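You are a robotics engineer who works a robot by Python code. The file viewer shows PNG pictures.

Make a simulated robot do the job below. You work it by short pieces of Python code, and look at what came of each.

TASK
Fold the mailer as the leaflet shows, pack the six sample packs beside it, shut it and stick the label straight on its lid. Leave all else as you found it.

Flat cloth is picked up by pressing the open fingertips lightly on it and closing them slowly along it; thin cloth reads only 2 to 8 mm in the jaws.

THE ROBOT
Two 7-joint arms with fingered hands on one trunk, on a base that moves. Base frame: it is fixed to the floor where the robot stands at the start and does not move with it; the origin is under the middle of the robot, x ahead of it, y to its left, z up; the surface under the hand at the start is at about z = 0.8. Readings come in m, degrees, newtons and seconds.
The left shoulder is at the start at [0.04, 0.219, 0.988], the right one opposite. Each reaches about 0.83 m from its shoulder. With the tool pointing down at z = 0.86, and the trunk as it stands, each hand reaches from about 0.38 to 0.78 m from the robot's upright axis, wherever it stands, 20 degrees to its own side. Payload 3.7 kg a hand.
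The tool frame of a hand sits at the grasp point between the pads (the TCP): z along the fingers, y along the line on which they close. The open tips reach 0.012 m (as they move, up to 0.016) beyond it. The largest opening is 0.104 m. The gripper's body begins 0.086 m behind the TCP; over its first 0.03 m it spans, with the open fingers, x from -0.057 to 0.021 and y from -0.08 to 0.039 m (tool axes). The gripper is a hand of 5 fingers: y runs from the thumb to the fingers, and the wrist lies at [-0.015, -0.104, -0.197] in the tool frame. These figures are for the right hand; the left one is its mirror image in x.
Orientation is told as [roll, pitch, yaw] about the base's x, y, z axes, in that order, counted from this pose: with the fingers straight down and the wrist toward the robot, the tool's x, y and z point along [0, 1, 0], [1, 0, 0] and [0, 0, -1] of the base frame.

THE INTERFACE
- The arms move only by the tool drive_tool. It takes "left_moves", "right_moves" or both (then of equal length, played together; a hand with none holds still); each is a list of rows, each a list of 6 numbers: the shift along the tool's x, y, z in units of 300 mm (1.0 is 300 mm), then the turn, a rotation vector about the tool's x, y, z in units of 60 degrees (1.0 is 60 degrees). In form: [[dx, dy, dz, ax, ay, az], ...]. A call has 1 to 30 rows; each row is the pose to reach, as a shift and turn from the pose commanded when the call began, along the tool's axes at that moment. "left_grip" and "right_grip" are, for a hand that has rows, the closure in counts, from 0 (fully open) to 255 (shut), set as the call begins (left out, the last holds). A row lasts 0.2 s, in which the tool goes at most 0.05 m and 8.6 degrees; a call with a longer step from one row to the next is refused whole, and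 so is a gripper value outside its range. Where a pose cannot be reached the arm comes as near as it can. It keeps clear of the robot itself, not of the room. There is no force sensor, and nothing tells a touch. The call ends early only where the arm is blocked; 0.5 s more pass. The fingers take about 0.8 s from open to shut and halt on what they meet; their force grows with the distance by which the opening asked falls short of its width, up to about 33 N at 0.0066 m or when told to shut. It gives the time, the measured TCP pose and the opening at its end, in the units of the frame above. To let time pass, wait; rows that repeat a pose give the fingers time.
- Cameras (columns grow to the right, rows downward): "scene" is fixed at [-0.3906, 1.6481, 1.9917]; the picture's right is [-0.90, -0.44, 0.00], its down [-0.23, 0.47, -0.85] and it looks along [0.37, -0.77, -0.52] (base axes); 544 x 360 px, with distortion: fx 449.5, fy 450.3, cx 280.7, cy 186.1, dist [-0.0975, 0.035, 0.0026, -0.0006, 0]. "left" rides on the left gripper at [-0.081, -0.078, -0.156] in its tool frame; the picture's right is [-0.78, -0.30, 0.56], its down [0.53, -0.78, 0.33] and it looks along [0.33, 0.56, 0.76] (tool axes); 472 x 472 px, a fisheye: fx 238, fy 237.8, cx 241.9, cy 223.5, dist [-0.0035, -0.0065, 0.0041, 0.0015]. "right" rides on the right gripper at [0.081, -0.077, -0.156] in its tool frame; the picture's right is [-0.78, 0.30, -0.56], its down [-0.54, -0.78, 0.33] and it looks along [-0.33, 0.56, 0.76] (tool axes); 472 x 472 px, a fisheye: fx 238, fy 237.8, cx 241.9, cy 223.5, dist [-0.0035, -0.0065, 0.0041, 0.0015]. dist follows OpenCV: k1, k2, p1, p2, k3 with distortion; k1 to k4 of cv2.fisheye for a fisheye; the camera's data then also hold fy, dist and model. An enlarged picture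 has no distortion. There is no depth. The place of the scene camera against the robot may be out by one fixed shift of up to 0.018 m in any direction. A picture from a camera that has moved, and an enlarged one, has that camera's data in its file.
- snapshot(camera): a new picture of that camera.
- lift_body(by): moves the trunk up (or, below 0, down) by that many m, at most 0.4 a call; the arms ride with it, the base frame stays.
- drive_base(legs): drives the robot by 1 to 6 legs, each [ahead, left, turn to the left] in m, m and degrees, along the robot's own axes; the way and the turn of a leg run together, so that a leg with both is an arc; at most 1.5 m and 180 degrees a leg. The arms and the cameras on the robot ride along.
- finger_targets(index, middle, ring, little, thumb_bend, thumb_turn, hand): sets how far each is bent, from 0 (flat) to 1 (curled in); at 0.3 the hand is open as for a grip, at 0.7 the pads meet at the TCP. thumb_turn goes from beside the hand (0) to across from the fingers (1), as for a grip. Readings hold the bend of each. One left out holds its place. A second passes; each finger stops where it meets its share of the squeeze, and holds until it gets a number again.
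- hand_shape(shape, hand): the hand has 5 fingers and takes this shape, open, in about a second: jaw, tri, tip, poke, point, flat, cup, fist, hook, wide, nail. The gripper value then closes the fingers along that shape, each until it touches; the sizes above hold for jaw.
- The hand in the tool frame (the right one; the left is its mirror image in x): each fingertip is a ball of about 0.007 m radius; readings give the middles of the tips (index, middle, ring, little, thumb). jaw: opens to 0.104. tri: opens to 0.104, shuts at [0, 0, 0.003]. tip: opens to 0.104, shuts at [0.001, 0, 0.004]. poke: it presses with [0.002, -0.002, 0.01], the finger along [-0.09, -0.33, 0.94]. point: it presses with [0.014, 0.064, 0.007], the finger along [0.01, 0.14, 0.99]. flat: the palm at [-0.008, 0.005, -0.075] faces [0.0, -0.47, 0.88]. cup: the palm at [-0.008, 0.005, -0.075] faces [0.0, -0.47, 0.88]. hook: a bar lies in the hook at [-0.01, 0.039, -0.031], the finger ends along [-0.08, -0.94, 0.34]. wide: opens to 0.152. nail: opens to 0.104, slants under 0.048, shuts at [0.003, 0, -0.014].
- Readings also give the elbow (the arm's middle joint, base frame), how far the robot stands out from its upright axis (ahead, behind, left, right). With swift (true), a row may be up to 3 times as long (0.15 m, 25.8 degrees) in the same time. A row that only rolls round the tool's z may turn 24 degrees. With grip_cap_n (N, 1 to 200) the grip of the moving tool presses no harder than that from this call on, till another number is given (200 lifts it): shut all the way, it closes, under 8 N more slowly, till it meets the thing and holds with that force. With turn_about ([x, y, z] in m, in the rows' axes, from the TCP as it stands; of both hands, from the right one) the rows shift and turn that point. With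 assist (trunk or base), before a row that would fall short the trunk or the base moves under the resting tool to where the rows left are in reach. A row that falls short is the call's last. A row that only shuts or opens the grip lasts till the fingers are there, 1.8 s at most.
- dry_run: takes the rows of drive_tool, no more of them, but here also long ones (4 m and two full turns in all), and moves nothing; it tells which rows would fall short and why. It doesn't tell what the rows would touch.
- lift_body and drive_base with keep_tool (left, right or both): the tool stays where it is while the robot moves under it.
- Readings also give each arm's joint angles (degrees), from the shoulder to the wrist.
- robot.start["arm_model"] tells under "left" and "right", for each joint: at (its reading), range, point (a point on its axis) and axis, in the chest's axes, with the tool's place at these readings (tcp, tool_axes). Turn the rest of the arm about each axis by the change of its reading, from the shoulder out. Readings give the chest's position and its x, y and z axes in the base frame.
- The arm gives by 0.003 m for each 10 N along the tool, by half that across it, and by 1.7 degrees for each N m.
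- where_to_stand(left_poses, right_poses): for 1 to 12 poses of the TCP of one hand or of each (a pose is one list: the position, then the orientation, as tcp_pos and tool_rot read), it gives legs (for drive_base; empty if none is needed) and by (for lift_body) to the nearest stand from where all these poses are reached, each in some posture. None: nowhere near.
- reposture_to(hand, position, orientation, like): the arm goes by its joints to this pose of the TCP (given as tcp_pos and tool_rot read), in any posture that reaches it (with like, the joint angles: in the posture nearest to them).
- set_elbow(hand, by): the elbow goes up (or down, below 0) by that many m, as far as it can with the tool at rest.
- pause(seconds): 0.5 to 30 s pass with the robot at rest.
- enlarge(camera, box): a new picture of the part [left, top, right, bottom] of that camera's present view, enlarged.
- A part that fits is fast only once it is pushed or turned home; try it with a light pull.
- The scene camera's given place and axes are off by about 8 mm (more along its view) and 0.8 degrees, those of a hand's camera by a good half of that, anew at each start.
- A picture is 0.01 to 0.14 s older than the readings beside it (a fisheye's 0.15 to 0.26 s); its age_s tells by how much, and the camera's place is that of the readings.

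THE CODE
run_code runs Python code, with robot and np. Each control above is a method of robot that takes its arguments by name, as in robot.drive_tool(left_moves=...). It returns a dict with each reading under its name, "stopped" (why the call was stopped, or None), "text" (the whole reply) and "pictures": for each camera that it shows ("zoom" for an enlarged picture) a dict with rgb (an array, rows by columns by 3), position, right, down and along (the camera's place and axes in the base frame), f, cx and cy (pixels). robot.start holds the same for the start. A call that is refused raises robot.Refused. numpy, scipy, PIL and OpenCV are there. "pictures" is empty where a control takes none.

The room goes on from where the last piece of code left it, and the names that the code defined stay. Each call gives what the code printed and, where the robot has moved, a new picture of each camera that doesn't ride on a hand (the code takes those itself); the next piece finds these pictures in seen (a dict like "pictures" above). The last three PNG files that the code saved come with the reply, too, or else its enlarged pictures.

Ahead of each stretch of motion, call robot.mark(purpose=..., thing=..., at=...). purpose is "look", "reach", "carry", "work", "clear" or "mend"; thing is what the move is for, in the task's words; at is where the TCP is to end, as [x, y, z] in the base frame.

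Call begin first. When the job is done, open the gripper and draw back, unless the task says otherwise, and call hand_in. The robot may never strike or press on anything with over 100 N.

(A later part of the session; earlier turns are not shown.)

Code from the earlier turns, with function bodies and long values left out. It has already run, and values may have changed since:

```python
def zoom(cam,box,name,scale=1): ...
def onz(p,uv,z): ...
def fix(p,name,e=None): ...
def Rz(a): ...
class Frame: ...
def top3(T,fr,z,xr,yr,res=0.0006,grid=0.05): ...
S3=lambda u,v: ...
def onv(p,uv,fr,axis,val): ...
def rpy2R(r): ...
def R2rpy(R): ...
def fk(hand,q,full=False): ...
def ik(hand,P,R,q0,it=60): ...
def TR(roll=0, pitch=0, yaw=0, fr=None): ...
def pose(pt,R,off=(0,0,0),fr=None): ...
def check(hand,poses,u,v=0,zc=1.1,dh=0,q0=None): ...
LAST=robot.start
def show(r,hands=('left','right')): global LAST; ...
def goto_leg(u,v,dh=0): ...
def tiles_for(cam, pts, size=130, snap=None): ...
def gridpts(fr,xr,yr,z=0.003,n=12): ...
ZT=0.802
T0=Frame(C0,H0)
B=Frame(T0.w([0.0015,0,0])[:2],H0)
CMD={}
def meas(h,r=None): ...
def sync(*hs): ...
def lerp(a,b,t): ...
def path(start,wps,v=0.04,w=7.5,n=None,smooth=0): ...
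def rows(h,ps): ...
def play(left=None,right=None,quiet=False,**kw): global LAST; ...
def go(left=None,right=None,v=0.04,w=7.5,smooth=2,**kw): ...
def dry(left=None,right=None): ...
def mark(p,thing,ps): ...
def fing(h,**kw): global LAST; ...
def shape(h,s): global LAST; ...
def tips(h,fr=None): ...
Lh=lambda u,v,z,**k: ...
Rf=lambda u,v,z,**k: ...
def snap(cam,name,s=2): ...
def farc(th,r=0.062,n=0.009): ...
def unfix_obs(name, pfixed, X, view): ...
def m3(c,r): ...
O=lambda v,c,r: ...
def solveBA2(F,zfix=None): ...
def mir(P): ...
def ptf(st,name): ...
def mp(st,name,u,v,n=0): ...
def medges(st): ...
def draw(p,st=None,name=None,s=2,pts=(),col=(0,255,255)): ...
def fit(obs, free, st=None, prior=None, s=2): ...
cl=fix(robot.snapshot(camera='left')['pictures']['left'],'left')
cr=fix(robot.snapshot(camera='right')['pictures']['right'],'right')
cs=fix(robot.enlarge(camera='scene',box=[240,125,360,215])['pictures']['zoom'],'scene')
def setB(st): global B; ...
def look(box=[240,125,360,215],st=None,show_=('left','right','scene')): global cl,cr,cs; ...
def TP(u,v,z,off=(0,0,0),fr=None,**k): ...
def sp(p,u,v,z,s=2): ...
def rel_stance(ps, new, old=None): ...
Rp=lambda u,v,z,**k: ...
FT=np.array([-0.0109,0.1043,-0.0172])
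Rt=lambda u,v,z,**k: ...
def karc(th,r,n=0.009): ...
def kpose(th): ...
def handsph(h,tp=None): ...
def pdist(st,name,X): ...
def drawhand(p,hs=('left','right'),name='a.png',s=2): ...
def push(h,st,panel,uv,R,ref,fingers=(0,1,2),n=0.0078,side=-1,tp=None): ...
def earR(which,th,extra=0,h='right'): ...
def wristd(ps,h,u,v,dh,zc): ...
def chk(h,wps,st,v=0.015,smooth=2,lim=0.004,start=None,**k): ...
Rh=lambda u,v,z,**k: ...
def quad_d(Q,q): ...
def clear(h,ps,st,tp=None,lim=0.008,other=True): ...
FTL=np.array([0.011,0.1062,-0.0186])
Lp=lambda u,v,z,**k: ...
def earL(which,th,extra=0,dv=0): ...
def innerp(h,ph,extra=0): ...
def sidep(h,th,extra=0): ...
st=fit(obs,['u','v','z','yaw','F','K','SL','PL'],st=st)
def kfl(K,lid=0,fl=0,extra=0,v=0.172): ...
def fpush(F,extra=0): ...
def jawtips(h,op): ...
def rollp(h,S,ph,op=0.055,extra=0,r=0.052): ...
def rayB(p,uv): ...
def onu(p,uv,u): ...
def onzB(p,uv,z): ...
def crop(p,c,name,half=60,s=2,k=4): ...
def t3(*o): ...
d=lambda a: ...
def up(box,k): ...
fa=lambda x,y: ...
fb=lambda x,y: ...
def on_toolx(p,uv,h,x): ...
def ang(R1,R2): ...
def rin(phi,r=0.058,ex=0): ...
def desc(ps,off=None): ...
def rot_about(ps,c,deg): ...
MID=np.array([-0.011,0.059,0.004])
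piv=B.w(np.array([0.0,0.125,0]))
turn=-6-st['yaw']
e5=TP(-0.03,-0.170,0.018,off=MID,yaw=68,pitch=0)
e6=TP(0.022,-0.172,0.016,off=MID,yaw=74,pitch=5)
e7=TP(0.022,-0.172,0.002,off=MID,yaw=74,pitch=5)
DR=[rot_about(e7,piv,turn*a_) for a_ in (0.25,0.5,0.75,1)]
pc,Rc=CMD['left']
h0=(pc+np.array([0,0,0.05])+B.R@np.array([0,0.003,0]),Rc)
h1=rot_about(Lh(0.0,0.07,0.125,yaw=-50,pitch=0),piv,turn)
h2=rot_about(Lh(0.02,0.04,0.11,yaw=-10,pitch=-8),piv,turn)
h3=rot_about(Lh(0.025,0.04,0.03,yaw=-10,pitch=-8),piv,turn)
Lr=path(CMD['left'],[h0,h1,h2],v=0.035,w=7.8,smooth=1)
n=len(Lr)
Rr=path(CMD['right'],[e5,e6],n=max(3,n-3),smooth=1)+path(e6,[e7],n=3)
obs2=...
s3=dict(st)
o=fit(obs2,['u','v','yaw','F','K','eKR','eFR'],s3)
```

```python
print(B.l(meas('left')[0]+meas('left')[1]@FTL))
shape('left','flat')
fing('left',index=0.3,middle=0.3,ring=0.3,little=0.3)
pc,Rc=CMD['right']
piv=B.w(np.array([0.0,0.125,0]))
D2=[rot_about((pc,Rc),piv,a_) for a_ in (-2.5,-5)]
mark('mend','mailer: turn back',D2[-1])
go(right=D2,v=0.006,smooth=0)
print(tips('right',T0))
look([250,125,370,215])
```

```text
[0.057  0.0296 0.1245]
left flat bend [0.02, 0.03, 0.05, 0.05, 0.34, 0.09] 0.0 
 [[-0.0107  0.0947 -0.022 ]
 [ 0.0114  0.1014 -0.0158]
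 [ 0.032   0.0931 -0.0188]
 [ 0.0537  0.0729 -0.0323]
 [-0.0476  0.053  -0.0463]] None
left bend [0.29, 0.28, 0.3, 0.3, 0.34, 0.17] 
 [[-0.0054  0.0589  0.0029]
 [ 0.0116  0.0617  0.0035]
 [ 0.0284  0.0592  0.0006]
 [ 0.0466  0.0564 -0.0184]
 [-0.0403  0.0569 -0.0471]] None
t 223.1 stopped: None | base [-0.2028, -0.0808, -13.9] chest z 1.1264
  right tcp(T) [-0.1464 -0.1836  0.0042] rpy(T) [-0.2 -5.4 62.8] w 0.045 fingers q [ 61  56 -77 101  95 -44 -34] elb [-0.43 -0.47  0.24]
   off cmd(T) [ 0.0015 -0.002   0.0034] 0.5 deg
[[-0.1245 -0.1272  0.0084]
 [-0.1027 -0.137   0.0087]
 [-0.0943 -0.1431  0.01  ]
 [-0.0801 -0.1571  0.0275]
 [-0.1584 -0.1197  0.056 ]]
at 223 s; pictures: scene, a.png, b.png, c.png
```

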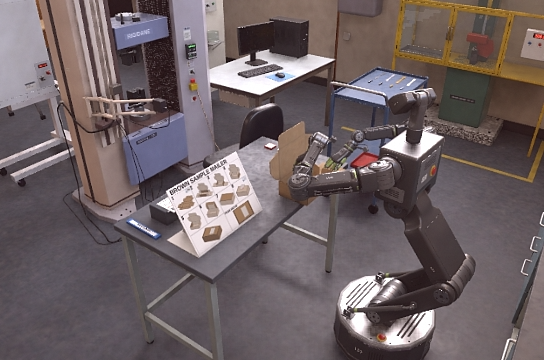

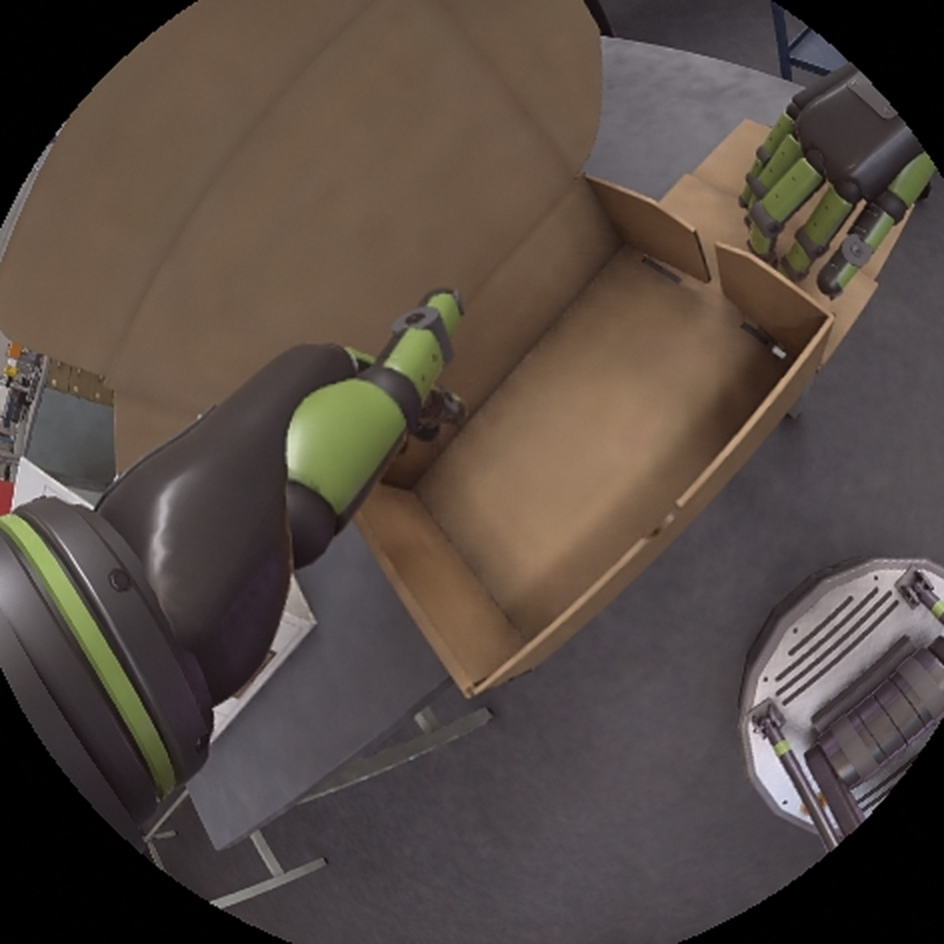

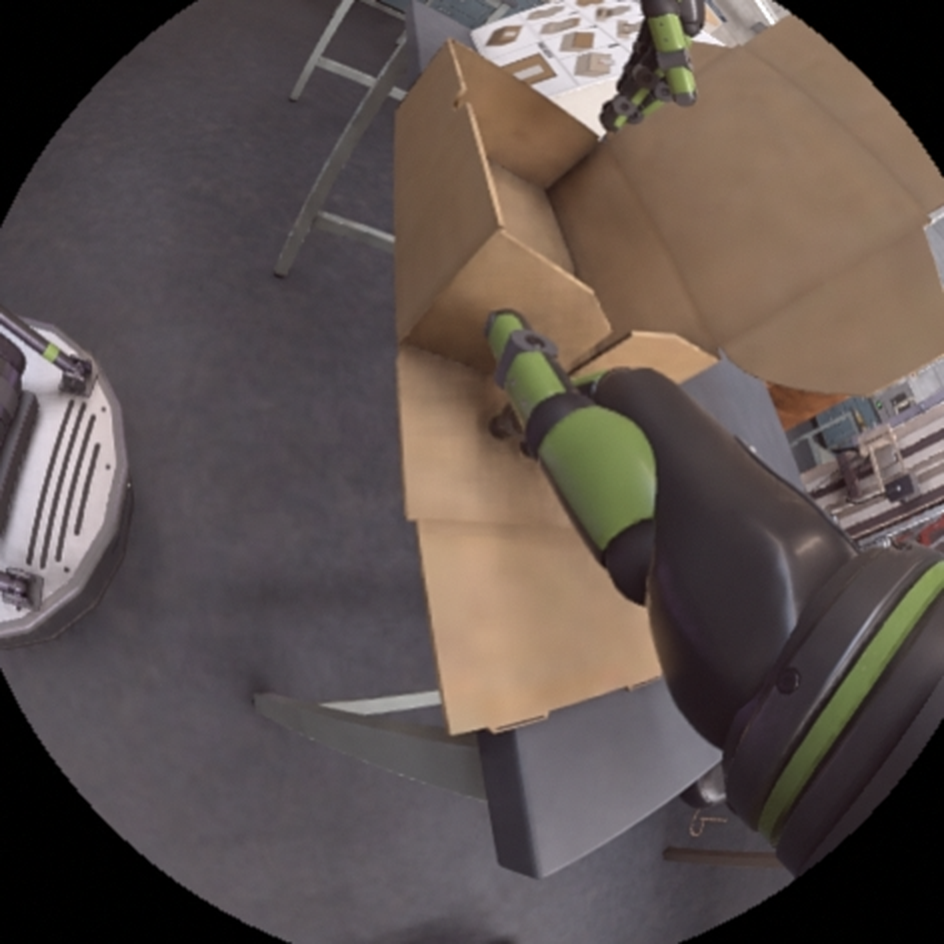

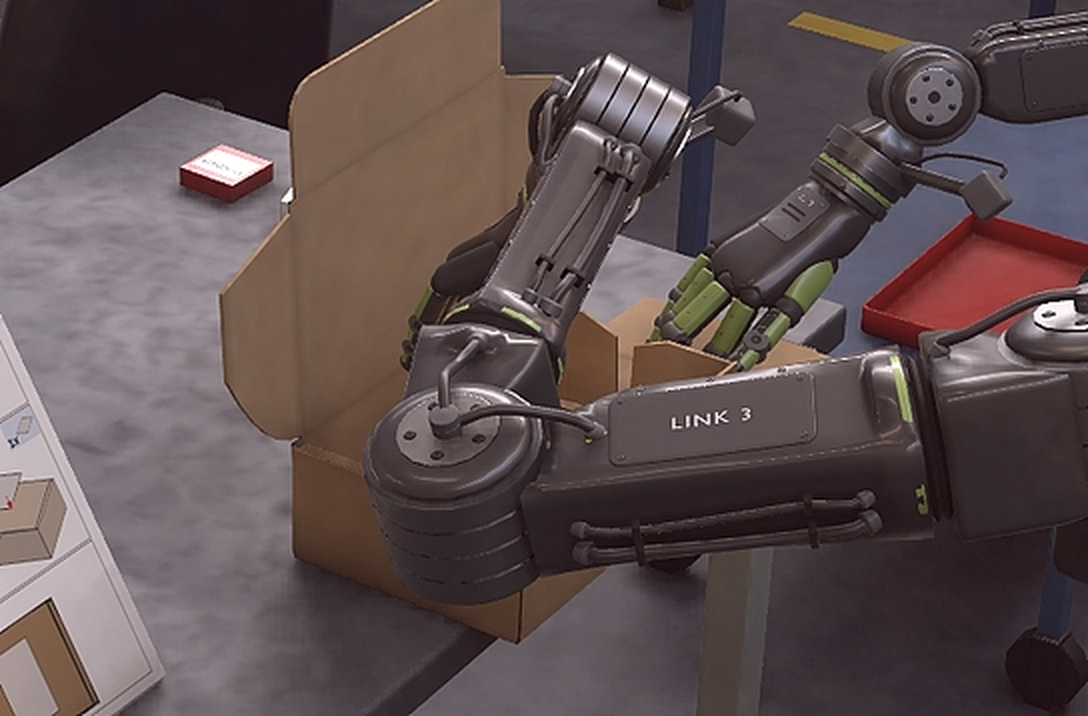

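```python
obs2=[(cr,(449,735),'IR',-0.0755,-0.289),(cr,(406,519),'SR',-0.0825,-0.207),(cr,(399,346),'base',-0.082,-0.129),(cr,(501,228),'F',-0.159,-0.1255),(cr,(451,42),'F',-0.159,0.1255),(cr,(721,355),'K',0.1595,-0.1255),
(cl,(534,671),'base',-0.082,0.129),(cl,(474,690),'F',-0.159,0.1255),(cl,(832,316),'F',-0.159,-0.1255),(cl,(746,119),'IR',0.0755,-0.289),(cl,(878,283),'SR',-0.0825,-0.207),(cl,(586,175),'K',0.1595,-0.1255),(cs,(293,557),'base',0.082,0.129),(cs,(517,644),'base',-0.082,0.129),
(cl,(708,279),'eKR',0.087,-0.2026),(cl,(718,246),'eFR',-0.1415,-0.2026),(cl,(697,233),'eKR',0.1415,-0.2026)]
s3=dict(st); s3['z']=0.002
o=fit(obs2,['u','v','yaw','F','K','eKR','eFR'],s3)
st.update(u=o['u'],v=o['v'],yaw=o['yaw'],eKR=o['eKR'],eFR=o['eFR']); setB(st)
print(T0.l(B.w(np.array([-0.082,-0.197,0]))), 'table edge',T0.l(onz(cr,(540/2,877/2),ZT+0.002)),T0.l(onz(cr,(513/2,735/2),ZT+0.002)))
FLT=np.array([[0.0107,0.0985,-0.024],[-0.011,0.1062,-0.0186],[-0.032,0.097,-0.021],[-0.0537,0.0729,-0.0323],[0.0476,0.053,-0.0463]])
print(FT)
HD=Lh(0.025,0.04,-0.001,yaw=-10,pitch=-8)
print(chk('left',[Lh(0.025,0.04,0.03,yaw=-10,pitch=-8)],st))
dry(left=[Lh(0.025,0.04,0.03,yaw=-10,pitch=-8),HD])
```

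```text
{'u': '-0.0881+-0.0004', 'v': '0.0348+-0.0003', 'yaw': '-0.7+-0.1', 'F': '90.2+-0.5', 'K': '87.9+-0.5', 'eKR': '84.9+-0.7', 'eFR': '84.5+-0.9'}
res mm [1.4 1.5 2.3 1.9 1.9 2.8 2.1 3.1 0.3 2.6 2.3 1.  1.7 1.1 4.  0.9 0.8]
[-0.1725 -0.1612  0.    ] table edge [-0.1366 -0.3263  0.002 ] [-0.1388 -0.2587  0.002 ]
[-0.0109  0.1043 -0.0172]
None
every row is in reach
left fingertips at the last pose, as now bent (base frame): [[0.324, -0.127, 0.803], [0.332, -0.111, 0.801], [0.339, -0.096, 0.805], [0.345, -0.078, 0.824], [0.319, -0.161, 0.852]]
at 223 s; pictures: scene
```

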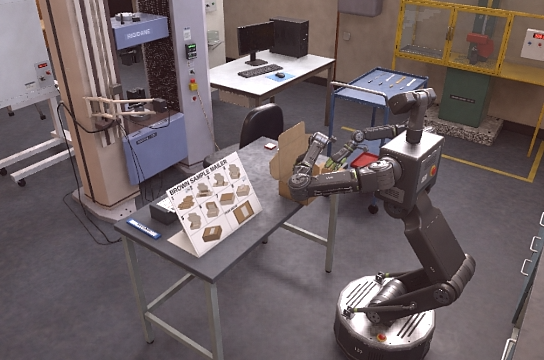

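```python
pre=TP(-0.106,-0.203,-0.017,off=FT,yaw=30,pitch=8)
pc,Rc=CMD['right']
u0=(pc+np.array([0,0,0.03]),Rc)
u1=TP(-0.085,-0.185,0.06,off=FT,yaw=45,pitch=6)
u2=TP(-0.106,-0.200,0.02,off=FT,yaw=33,pitch=8)
dry(right=[u0,u1,u2,pre])
print(chk('right',[u0,u1,u2,pre],st))
```

```text
every row is in reach
right fingertips at the last pose, as now bent (base frame): [[0.118, -0.327, 0.761], [0.128, -0.348, 0.762], [0.129, -0.359, 0.763], [0.13, -0.379, 0.781], [0.096, -0.298, 0.809]]
None
at 223 s; pictures: scene
```

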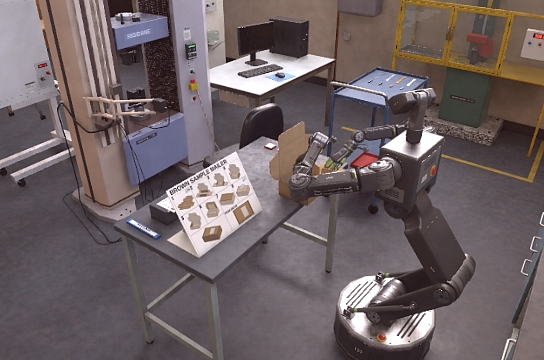

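```python
mark('reach','mailer: right side wall',pre)
Rr=path(CMD['right'],[u0,u1,u2,pre],v=0.03,w=7,smooth=1); n=len(Rr)
Lr=path(CMD['left'],[Lh(0.025,0.04,0.016,yaw=-10,pitch=-8)],n=n-3)+path(Lh(0.025,0.04,0.016,yaw=-10,pitch=-8),[HD],n=3)
play(left=Lr,right=Rr)
shape('right','flat')
print(tips('right',B)); print(tips('left',B))
SP=[sidep('right',t_) for t_ in (0,8,16,25,35,45,55,65,75,83,90)]
for ps,q in SP: print(q['SR'],desc(ps,FT),clear('right',ps,q))
dry(right=[x[0] for x in SP])
look([250,125,370,215],show_=('left','right'))
```

```text
t 226.0 stopped: None | base [-0.2028, -0.0808, -13.9] chest z 1.1268
  left tcp(T) [-0.122   0.0748  0.0197] rpy(T) [  0.    6.4 -11.1] w 0.0459 fingers q [ 62  36 -75 111  40 -83  65] elb [-0.29  0.38  0.2 ]
  right tcp(T) [-0.2884 -0.2074 -0.0481] rpy(T) [ 0.1 -8.3 29. ] w 0.0462 fingers q [ 32  76 -77 134  10 -34  55] elb [-0.55 -0.51  0.25]
   off cmd(T) [-0.0009  0.0002  0.0089] 1.6 deg
   off cmd(T) [ 0.0016 -0.0006  0.0004] 0.4 deg
right flat bend [0.0, 0.0, 0.0, 0.01, 0.7, 0.01] 0.0001 
 [[ 0.0124  0.0961 -0.0243]
 [-0.0104  0.1055 -0.0192]
 [-0.032   0.0982 -0.0237]
 [-0.0546  0.0749 -0.036 ]
 [ 0.0405  0.0573 -0.0467]] None
[[-0.1245 -0.1881 -0.0116]
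 [-0.1045 -0.2029 -0.0154]
 [-0.1006 -0.2255 -0.012 ]
 [-0.1109 -0.2575 -0.0032]
 [-0.1745 -0.1843  0.0051]]
[[ 0.0237  0.0224  0.0095]
 [ 0.0278  0.0386  0.008 ]
 [ 0.0322  0.0556  0.0119]
 [ 0.0347  0.0737  0.031 ]
 [ 0.0225 -0.0124  0.0596]]
0 tcp [-0.156 -0.242 -0.049] y [0.86 0.5  0.14] z [ 0.12  0.07 -0.99] pt [-0.0635 -0.2008 -0.0177] ['SR~f1 -1', 'PR~f1 -1', 'IR~f3 -8']
8 tcp [-0.153 -0.246 -0.039] y [0.84 0.52 0.13] z [ 0.11  0.07 -0.99] pt [-0.0615 -0.2024 -0.0087] ['SR~f0 1', 'PR~f1 1', 'IR~f3 -2']
16 tcp [-0.151 -0.249 -0.028] y [0.83 0.54 0.11] z [ 0.1   0.06 -0.99] pt [-0.0595 -0.2027  0.0006] ['SR~f0 -1', 'PR~f1 3', 'IR~f1 2']
25 tcp [-0.147 -0.251 -0.016] y [0.81 0.57 0.1 ] z [ 0.08  0.06 -0.99] pt [-0.0573 -0.2014  0.0113] ['SR~f0 -1', 'PR~f0 5', 'IR~f1 4']
35 tcp [-0.136 -0.256 -0.002] y [0.75 0.66 0.09] z [ 0.06  0.06 -1.  ] pt [-0.0514 -0.1972  0.0238] ['SR~f0 -2', 'PR~f0 0', 'IR~f0 1']
45 tcp [-0.123 -0.259  0.011] y [0.68 0.73 0.07] z [ 0.05  0.05 -1.  ] pt [-0.0456 -0.1905  0.0355] ['SR~f0 -0', 'PR~f0 -0', 'IR~f0 0']
55 tcp [-0.11  -0.258  0.023] y [0.59 0.8  0.05] z [ 0.03  0.04 -1.  ] pt [-0.0398 -0.1816  0.0459] ['SR~f0 -0', 'PR~f0 1', 'IR~f0 4']
65 tcp [-0.096 -0.254  0.033] y [0.51 0.86 0.04] z [ 0.02  0.03 -1.  ] pt [-0.0341 -0.1703  0.0547] ['SR~f0 -0', 'PR~f0 3', 'IR~f0 4']
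75 tcp [-0.081 -0.247  0.042] y [0.41 0.91 0.02] z [ 0.01  0.02 -1.  ] pt [-0.0284 -0.157   0.0613] ['SR~f0 -0', 'PR~f0 2', 'IR~f0 6']
83 tcp [-0.069 -0.241  0.046] y [0.33 0.94 0.01] z [ 0.    0.01 -1.  ] pt [-0.0239 -0.1462  0.0645] ['eFR~f1 6', 'SR~f1 -0', 'PR~f0 2', 'IR~f0 7']
90 tcp [-0.057 -0.236  0.049] y [0.26 0.97 0.  ] z [ 0.  0. -1.] pt [-0.0199 -0.1381  0.066 ] ['eFR~f1 -3', 'SR~f1 -0', 'PR~f0 4']
every row is in reach
right fingertips at the last pose, as now bent (base frame): [[0.234, -0.278, 0.876], [0.259, -0.279, 0.871], [0.275, -0.295, 0.876], [0.286, -0.325, 0.888], [0.192, -0.301, 0.899]]
at 227 s; pictures: scene, a.png, b.png
```

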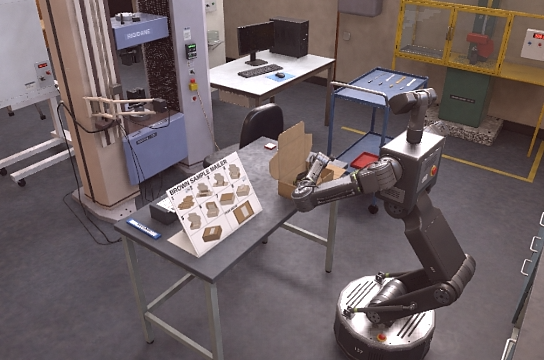

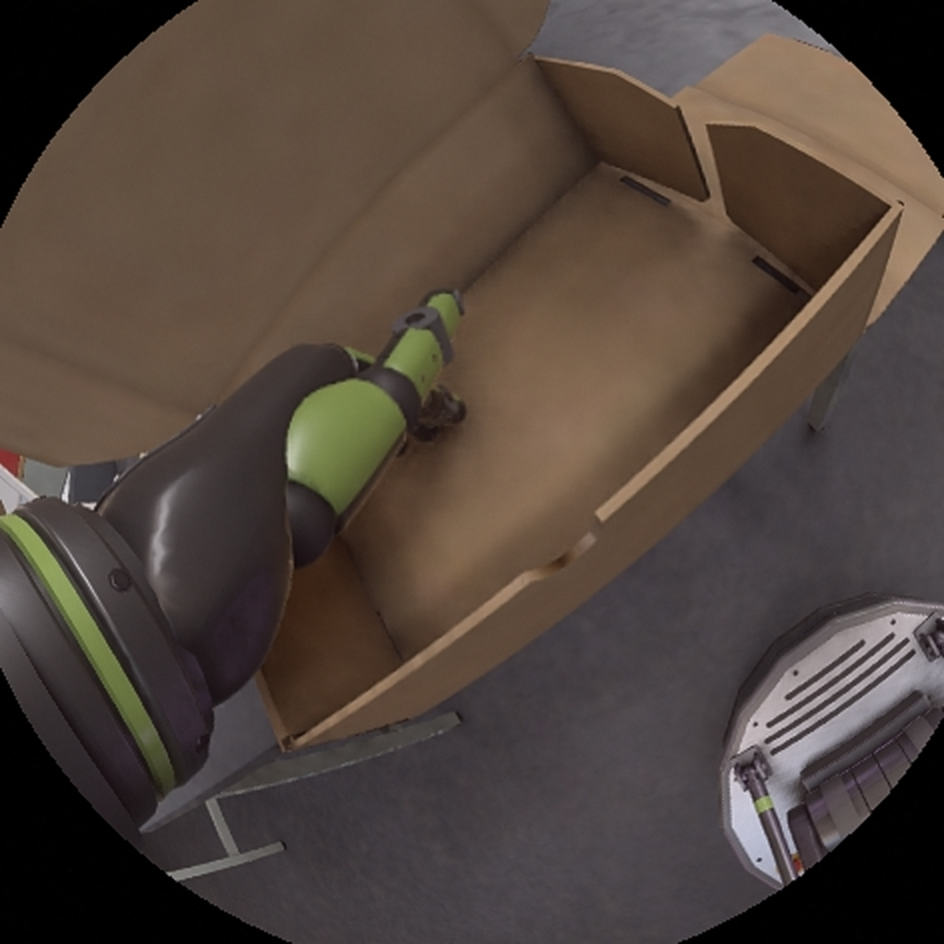

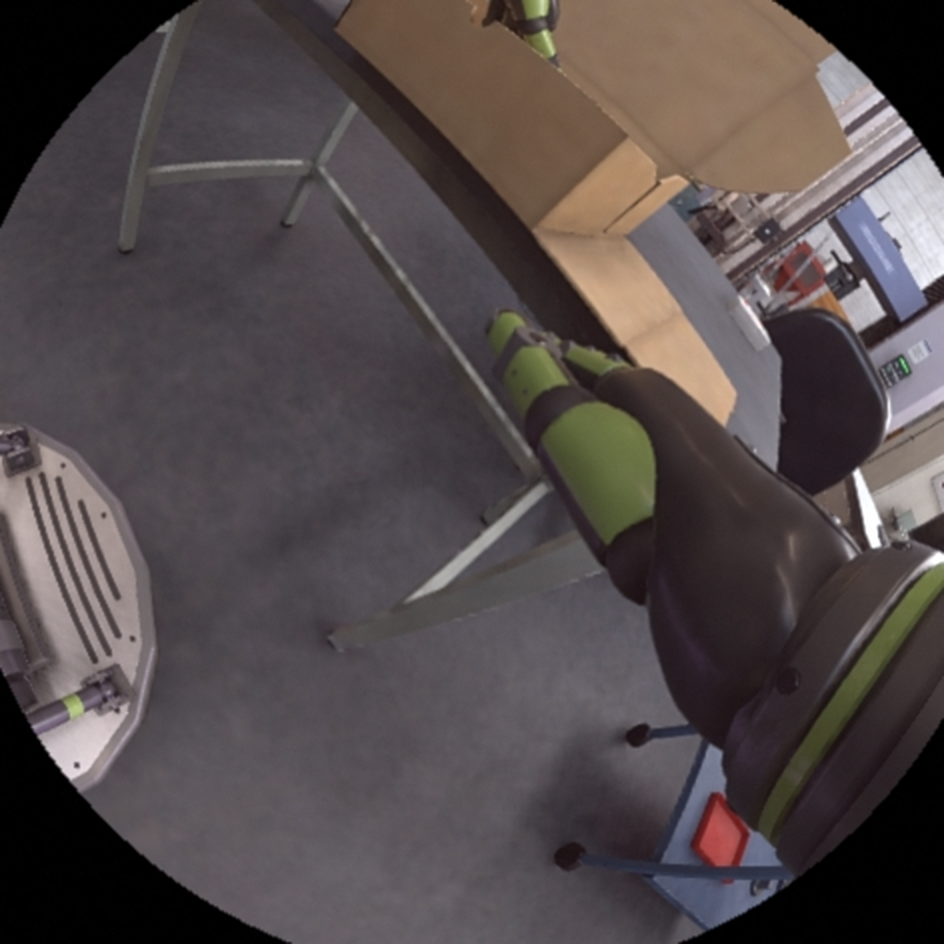

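```python
s0=SP[0][0]; low=(s0[0]+np.array([0,0,-0.009])+B.R@np.array([-0.002,0,0]),s0[1])
prel=(pre[0]+np.array([0,0,-0.008]),pre[1])
mark('work','mailer: right side wall',SP[-1][0])
go(right=[prel,low],v=0.02,smooth=0,quiet=True)
go(right=[x[0] for x in SP[:-1]]+[sidep('right',89)[0]],v=0.016,w=6,smooth=0)
print(tips('right',B))
look([250,125,370,215])
```

```text
t 231.5 stopped: None | base [-0.2027, -0.0808, -13.9] chest z 1.1314
  right tcp(T) [-0.1494 -0.2021  0.0512] rpy(T) [-0.2 -0.1 73.5] w 0.0001 flat q [ 72  56 -80  98 105 -57 -45] elb [-0.41 -0.46  0.27]
   off cmd(T) [ 0.0008 -0.0009  0.0031] 0.3 deg
[[-0.0423 -0.1404  0.0771]
 [-0.02   -0.1403  0.0687]
 [-0.0004 -0.153   0.0754]
 [ 0.0144 -0.1804  0.0875]
 [-0.0819 -0.173   0.0975]]
at 232 s; pictures: scene, a.png, b.png, c.png
```

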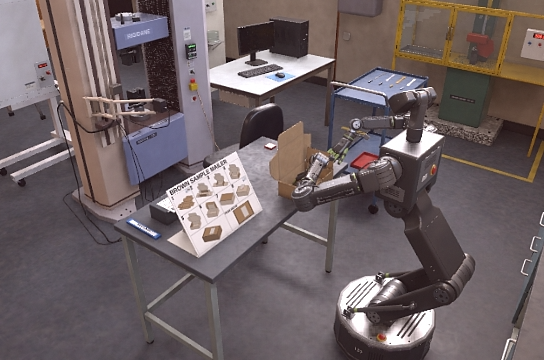

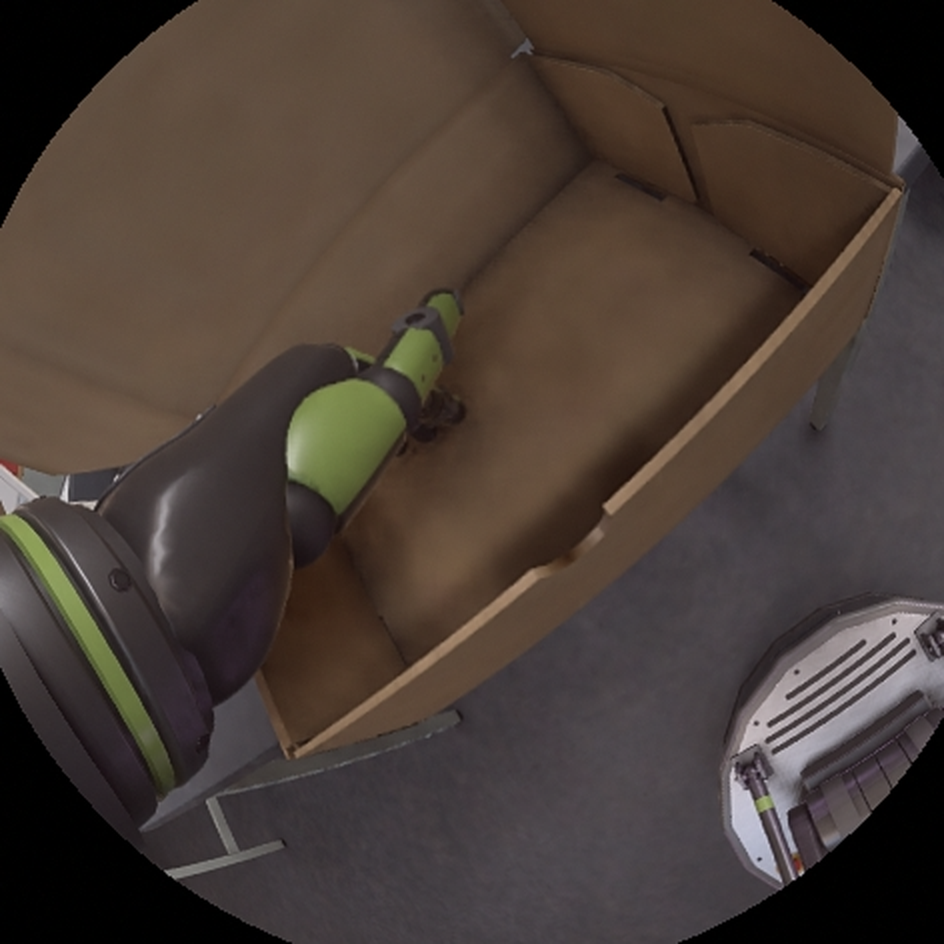

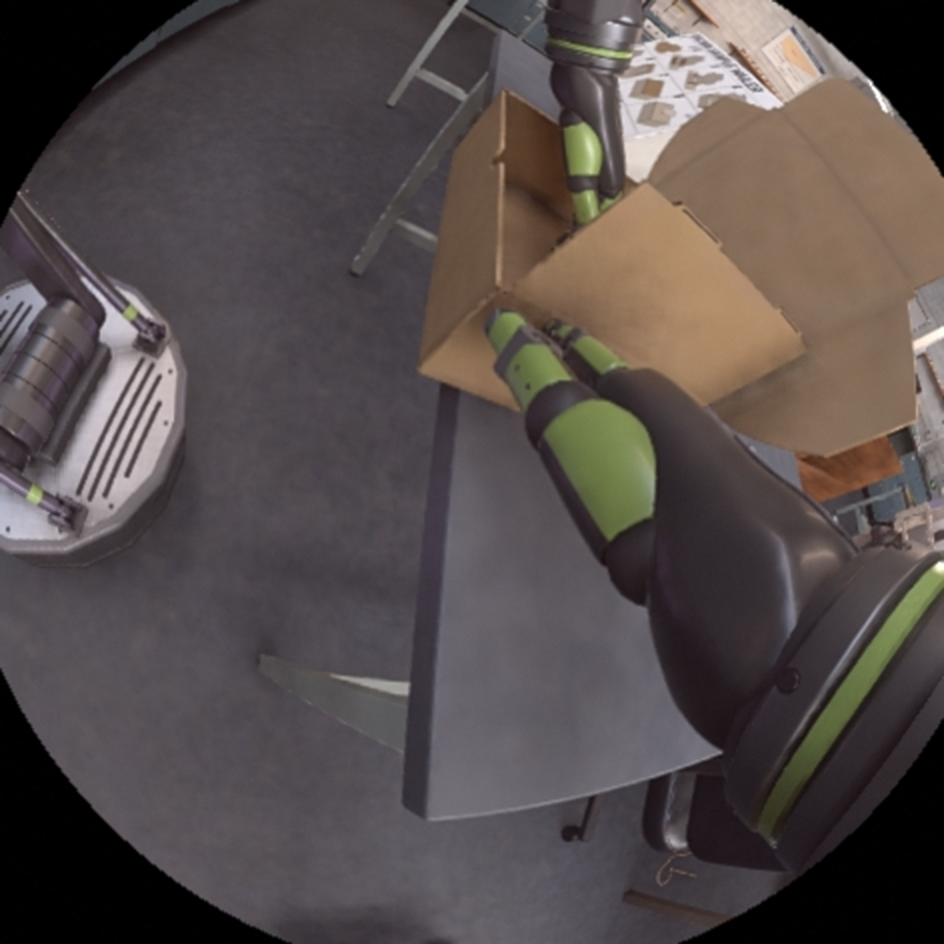

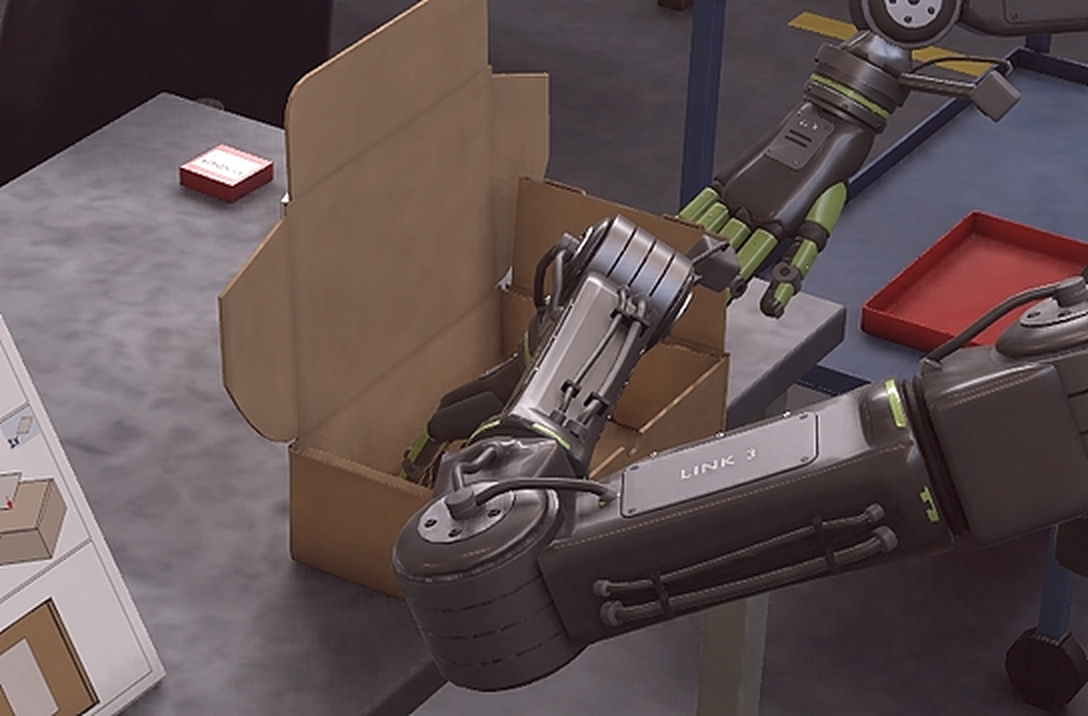

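```python
obs2=[(cl,(897,190),'F',-0.159,-0.1255),(cl,(530,56),'K',0.1595,-0.1255),(cl,(665,108),'eKR',0.1415,-0.2026),(cl,(697,199),'eKR',0.087,-0.2026),(cl,(692,127),'eFR',-0.1415,-0.2026),(cl,(709,206),'eFR',-0.087,-0.2026),
(cl,(617,176),'base',0.060,-0.122),(cl,(665,198),'base',0.0265,-0.122),(cl,(751,252),'base',-0.0265,-0.122),(cl,(296,752),'F',-0.159,0.1255),(cl,(594,160),'base',0.082,-0.1255),(cl,(409,719),'base',-0.082,0.129),
(cr,(419,372),'base',-0.082,-0.129),(cr,(503,92),'F',-0.159,0.1255),(cr,(647,184),'IR',-0.0755,-0.289),(cr,(806,350),'IR',0.0755,-0.289),(cr,(497,292),'SR',-0.0825,-0.207)]
s3=dict(st); s3.update(z=0.002,SR=89,eKR=89,eFR=89)
o=fit(obs2,['u','v','yaw','F','K','SR','PR'],s3)
draw(cl,o,'a.png')
za=fix(zoom('left',[290,20,420,150],'c.png'),'left')
zb=fix(zoom('left',[120,280,230,390],'b.png'),'left')
```

```text
{'u': '-0.0815+-0.0004', 'v': '0.0331+-0.0003', 'yaw': '0.7+-0.2', 'F': '86.5+-0.5', 'K': '86.6+-0.5', 'SR': '94.6+-1.2', 'PR': '-1.8+-2.4'}
res mm [3.6 2.1 1.1 1.9 2.9 4.6 1.8 2.9 2.  1.3 1.5 5.4 4.9 4.  2.  2.3 4.2]
1.03 times; it has an f, cx and cy of its own (472, 472, 3)
2.77 times; it has an f, cx and cy of its own (472, 472, 3)
at 232 s; pictures: a.png, c.png, b.png
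```

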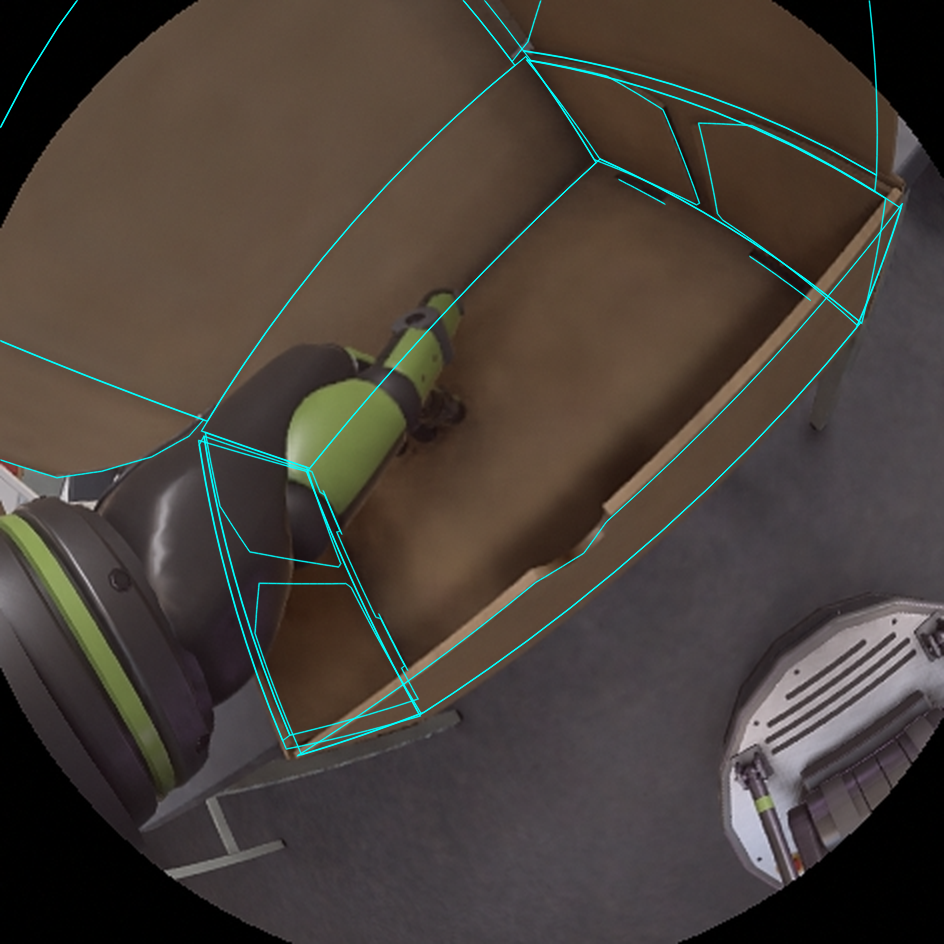

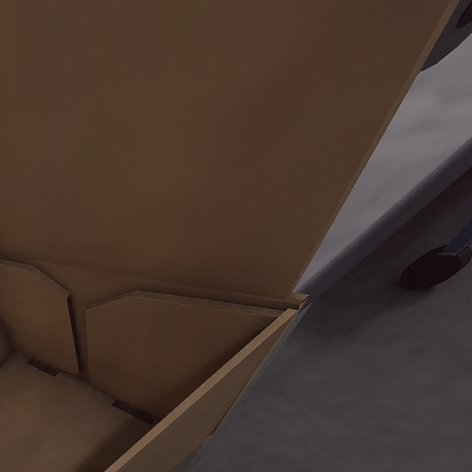

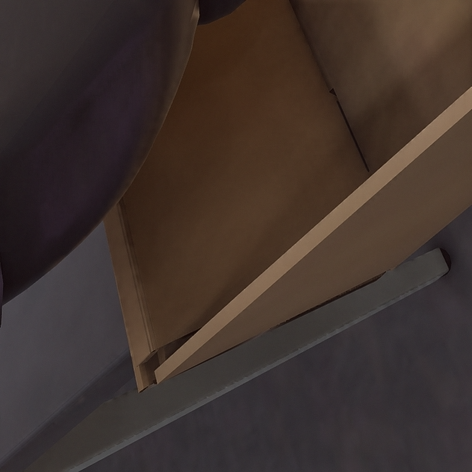

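```python
st.update(u=-0.0868,v=0.0345,yaw=0.0,SR=90,eKR=89,eFR=89,F=89,K=87.5); setB(st)
IP=[innerp('right',p_) for p_ in (0,15,30,45,60,75,90,103,115)]
for ps,q in IP: print(q['PR']+q['IR'],desc(ps,FT),clear('right',ps,q))
dry(right=[x[0] for x in IP])
```

```text
0.0 tcp [-0.025 -0.24   0.113] y [0.09 1.   0.  ] z [ 0.  0. -1.] pt [-0.0046 -0.1366  0.1304] ['IR~f1 -0']
15.0 tcp [-0.025 -0.226  0.118] y [ 0.09  1.   -0.02] z [-0.   -0.02 -1.  ] pt [-0.0046 -0.1232  0.1332] ['IR~f1 -0']
30.0 tcp [-0.025 -0.212  0.118] y [ 0.09  1.   -0.03] z [-0.   -0.03 -1.  ] pt [-0.0046 -0.1089  0.1324] ['IR~f1 -0']
45.0 tcp [-0.025 -0.198  0.115] y [ 0.09  1.   -0.05] z [-0.   -0.05 -1.  ] pt [-0.0046 -0.0947  0.1275] ['IR~f1 -0']
60.0 tcp [-0.025 -0.186  0.112] y [ 0.09  0.99 -0.1 ] z [-0.01 -0.1  -0.99] pt [-0.0046 -0.0819  0.1188] ['IR~f1 -0']
75.0 tcp [-0.025 -0.178  0.108] y [ 0.09  0.98 -0.18] z [-0.02 -0.18 -0.98] pt [-0.0046 -0.0738  0.1058] ['IR~f1 -0']
90.0 tcp [-0.025 -0.173  0.101] y [ 0.08  0.96 -0.25] z [-0.02 -0.25 -0.97] pt [-0.0046 -0.0693  0.0912] ['IR~f1 -0']
103.0 tcp [-0.025 -0.171  0.095] y [ 0.08  0.94 -0.32] z [-0.03 -0.32 -0.95] pt [-0.0046 -0.0684  0.0781] ['IR~f1 -0']
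115.0 tcp [-0.024 -0.172  0.089] y [ 0.08  0.92 -0.38] z [-0.03 -0.37 -0.93] pt [-0.0046 -0.0703  0.0661] ['IR~f1 -0']
every row is in reach
right fingertips at the last pose, as now bent (base frame): [[0.266, -0.214, 0.88], [0.287, -0.216, 0.87], [0.308, -0.226, 0.879], [0.325, -0.247, 0.898], [0.23, -0.236, 0.915]]
at 232 s; pictures: scene
```

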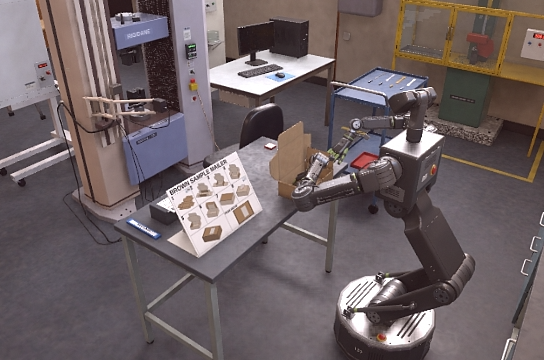

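```python
mid=TP(-0.012,-0.141,0.10,off=FT,yaw=80,pitch=0)
mark('work','mailer: right inner wall',IP[-1][0])
go(right=[mid,IP[0][0]],v=0.025,smooth=0,quiet=True)
go(right=[x[0] for x in IP[1:]],v=0.014,w=6,smooth=0)
print(tips('right',B))
look([250,125,370,215],show_=('left','scene'))
za=fix(zoom('left',[410,60,472,122],'b.png'),'left')
```

```text
t 234.7 stopped: None | base [-0.2027, -0.0808, -13.9] chest z 1.1282
  right tcp(T) [-0.1098 -0.1367  0.0923] rpy(T) [-0.2 21.8 84.4] w 0.0001 flat q [ 87  31 -88  84  96 -78 -37] elb [-0.31 -0.37  0.31]
   off cmd(T) [0.0015 0.0008 0.0029] 0.6 deg
[[-0.0255 -0.0731  0.0783]
 [-0.0012 -0.0601  0.0777]
 [ 0.0192 -0.0755  0.0784]
 [ 0.0393 -0.0939  0.0981]
 [-0.0563 -0.0986  0.1144]]
1.25 times; it has an f, cx and cy of its own (472, 472, 3)
at 236 s; pictures: scene, a.png, c.png, b.png
```

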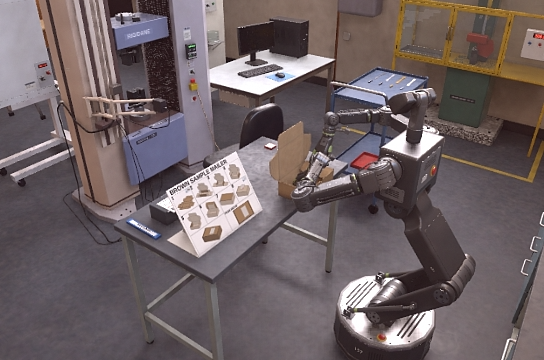

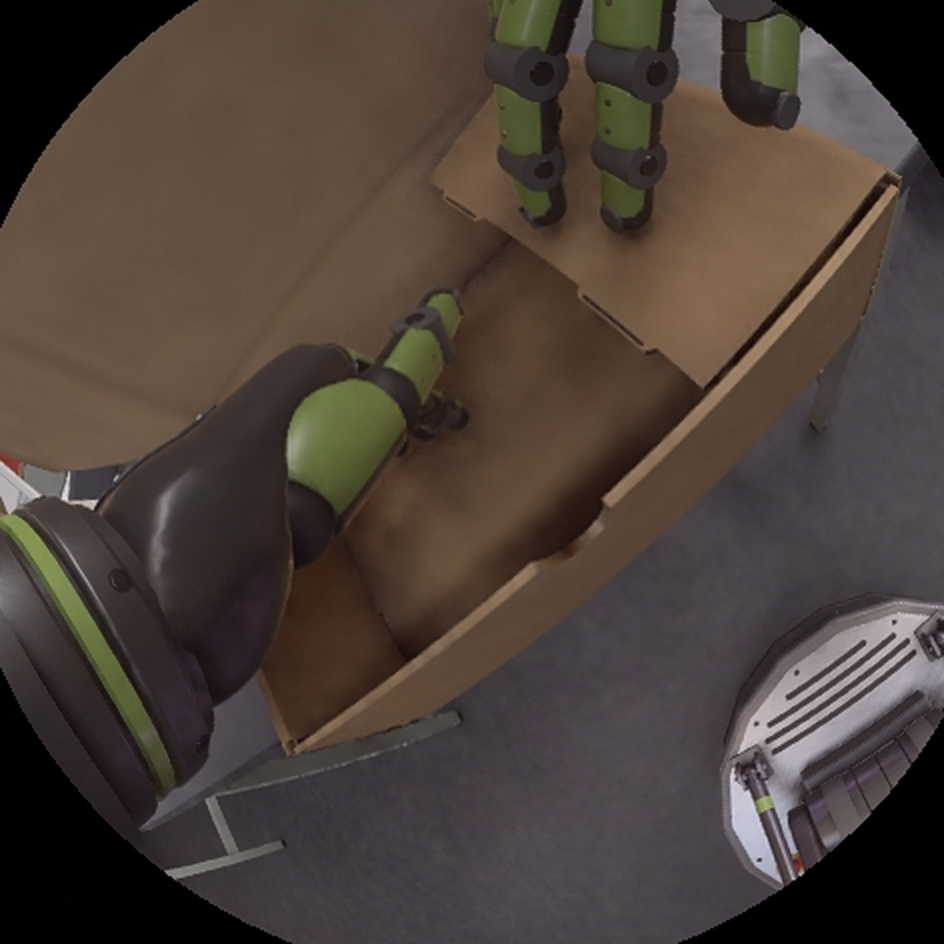

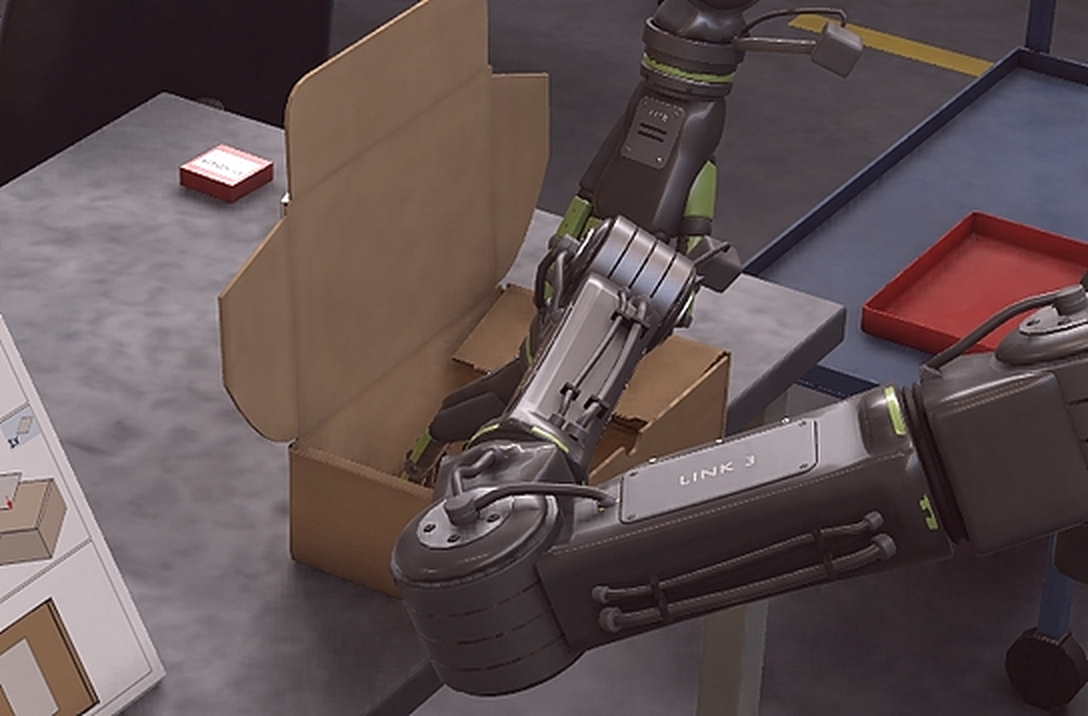

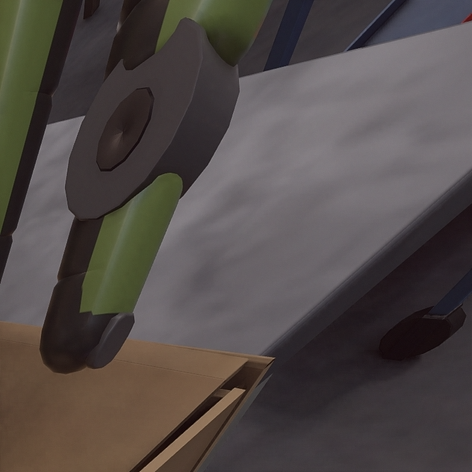

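```python
b1=TP(-0.004,-0.076,0.112,off=FT,yaw=86,pitch=-12)
b2=TP(-0.002,-0.105,0.15,off=FT,yaw=88,pitch=-3)
b3=TP(0.003,-0.225,0.135,yaw=90,pitch=8)
print(desc(b3,FT))
k1=TP(0.003,-0.195,0.075,yaw=90,pitch=15)
k2=TP(0.003,-0.1305,0.054,yaw=90,pitch=15)
dry(right=[b1,b2,b3,k1,k2])
mark('clear','mailer: right inner wall',b3)
go(right=[b1,b2,b3],v=0.025,w=6,smooth=1)
fing('right',index=1,middle=1,ring=1,little=1,thumb_turn=1,thumb_bend=0.3)
look([250,125,370,215])
```

```text
tcp [ 0.003 -0.225  0.135] y [0.   0.99 0.14] z [ 0.    0.14 -0.99] pt [ 0.0139 -0.1241  0.1665]
every row is in reach
right fingertips at the last pose, as now bent (base frame): [[0.288, -0.19, 0.905], [0.312, -0.182, 0.904], [0.332, -0.196, 0.906], [0.35, -0.224, 0.912], [0.253, -0.229, 0.917]]
t 237.2 stopped: None | base [-0.2027, -0.0808, -13.9] chest z 1.132
  right tcp(T) [-0.0853 -0.1911  0.1374] rpy(T) [-0.2 -8.  89.5] w 0.0001 flat q [ 79  42 -72  72 120 -79 -68] elb [-0.35 -0.42  0.29]
   off cmd(T) [-0.0015 -0.0006  0.0024] 0.6 deg
right bend [0.76, 0.74, 0.77, 0.75, 0.35, 0.72] 
 [[ 0.0049 -0.0054 -0.007 ]
 [-0.0099 -0.0091  0.0001]
 [-0.0252 -0.0091 -0.0114]
 [-0.042  -0.0001 -0.0192]
 [ 0.0406 -0.0609 -0.0051]] None
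at 239 s; pictures: scene, a.png, b.png, c.png
```

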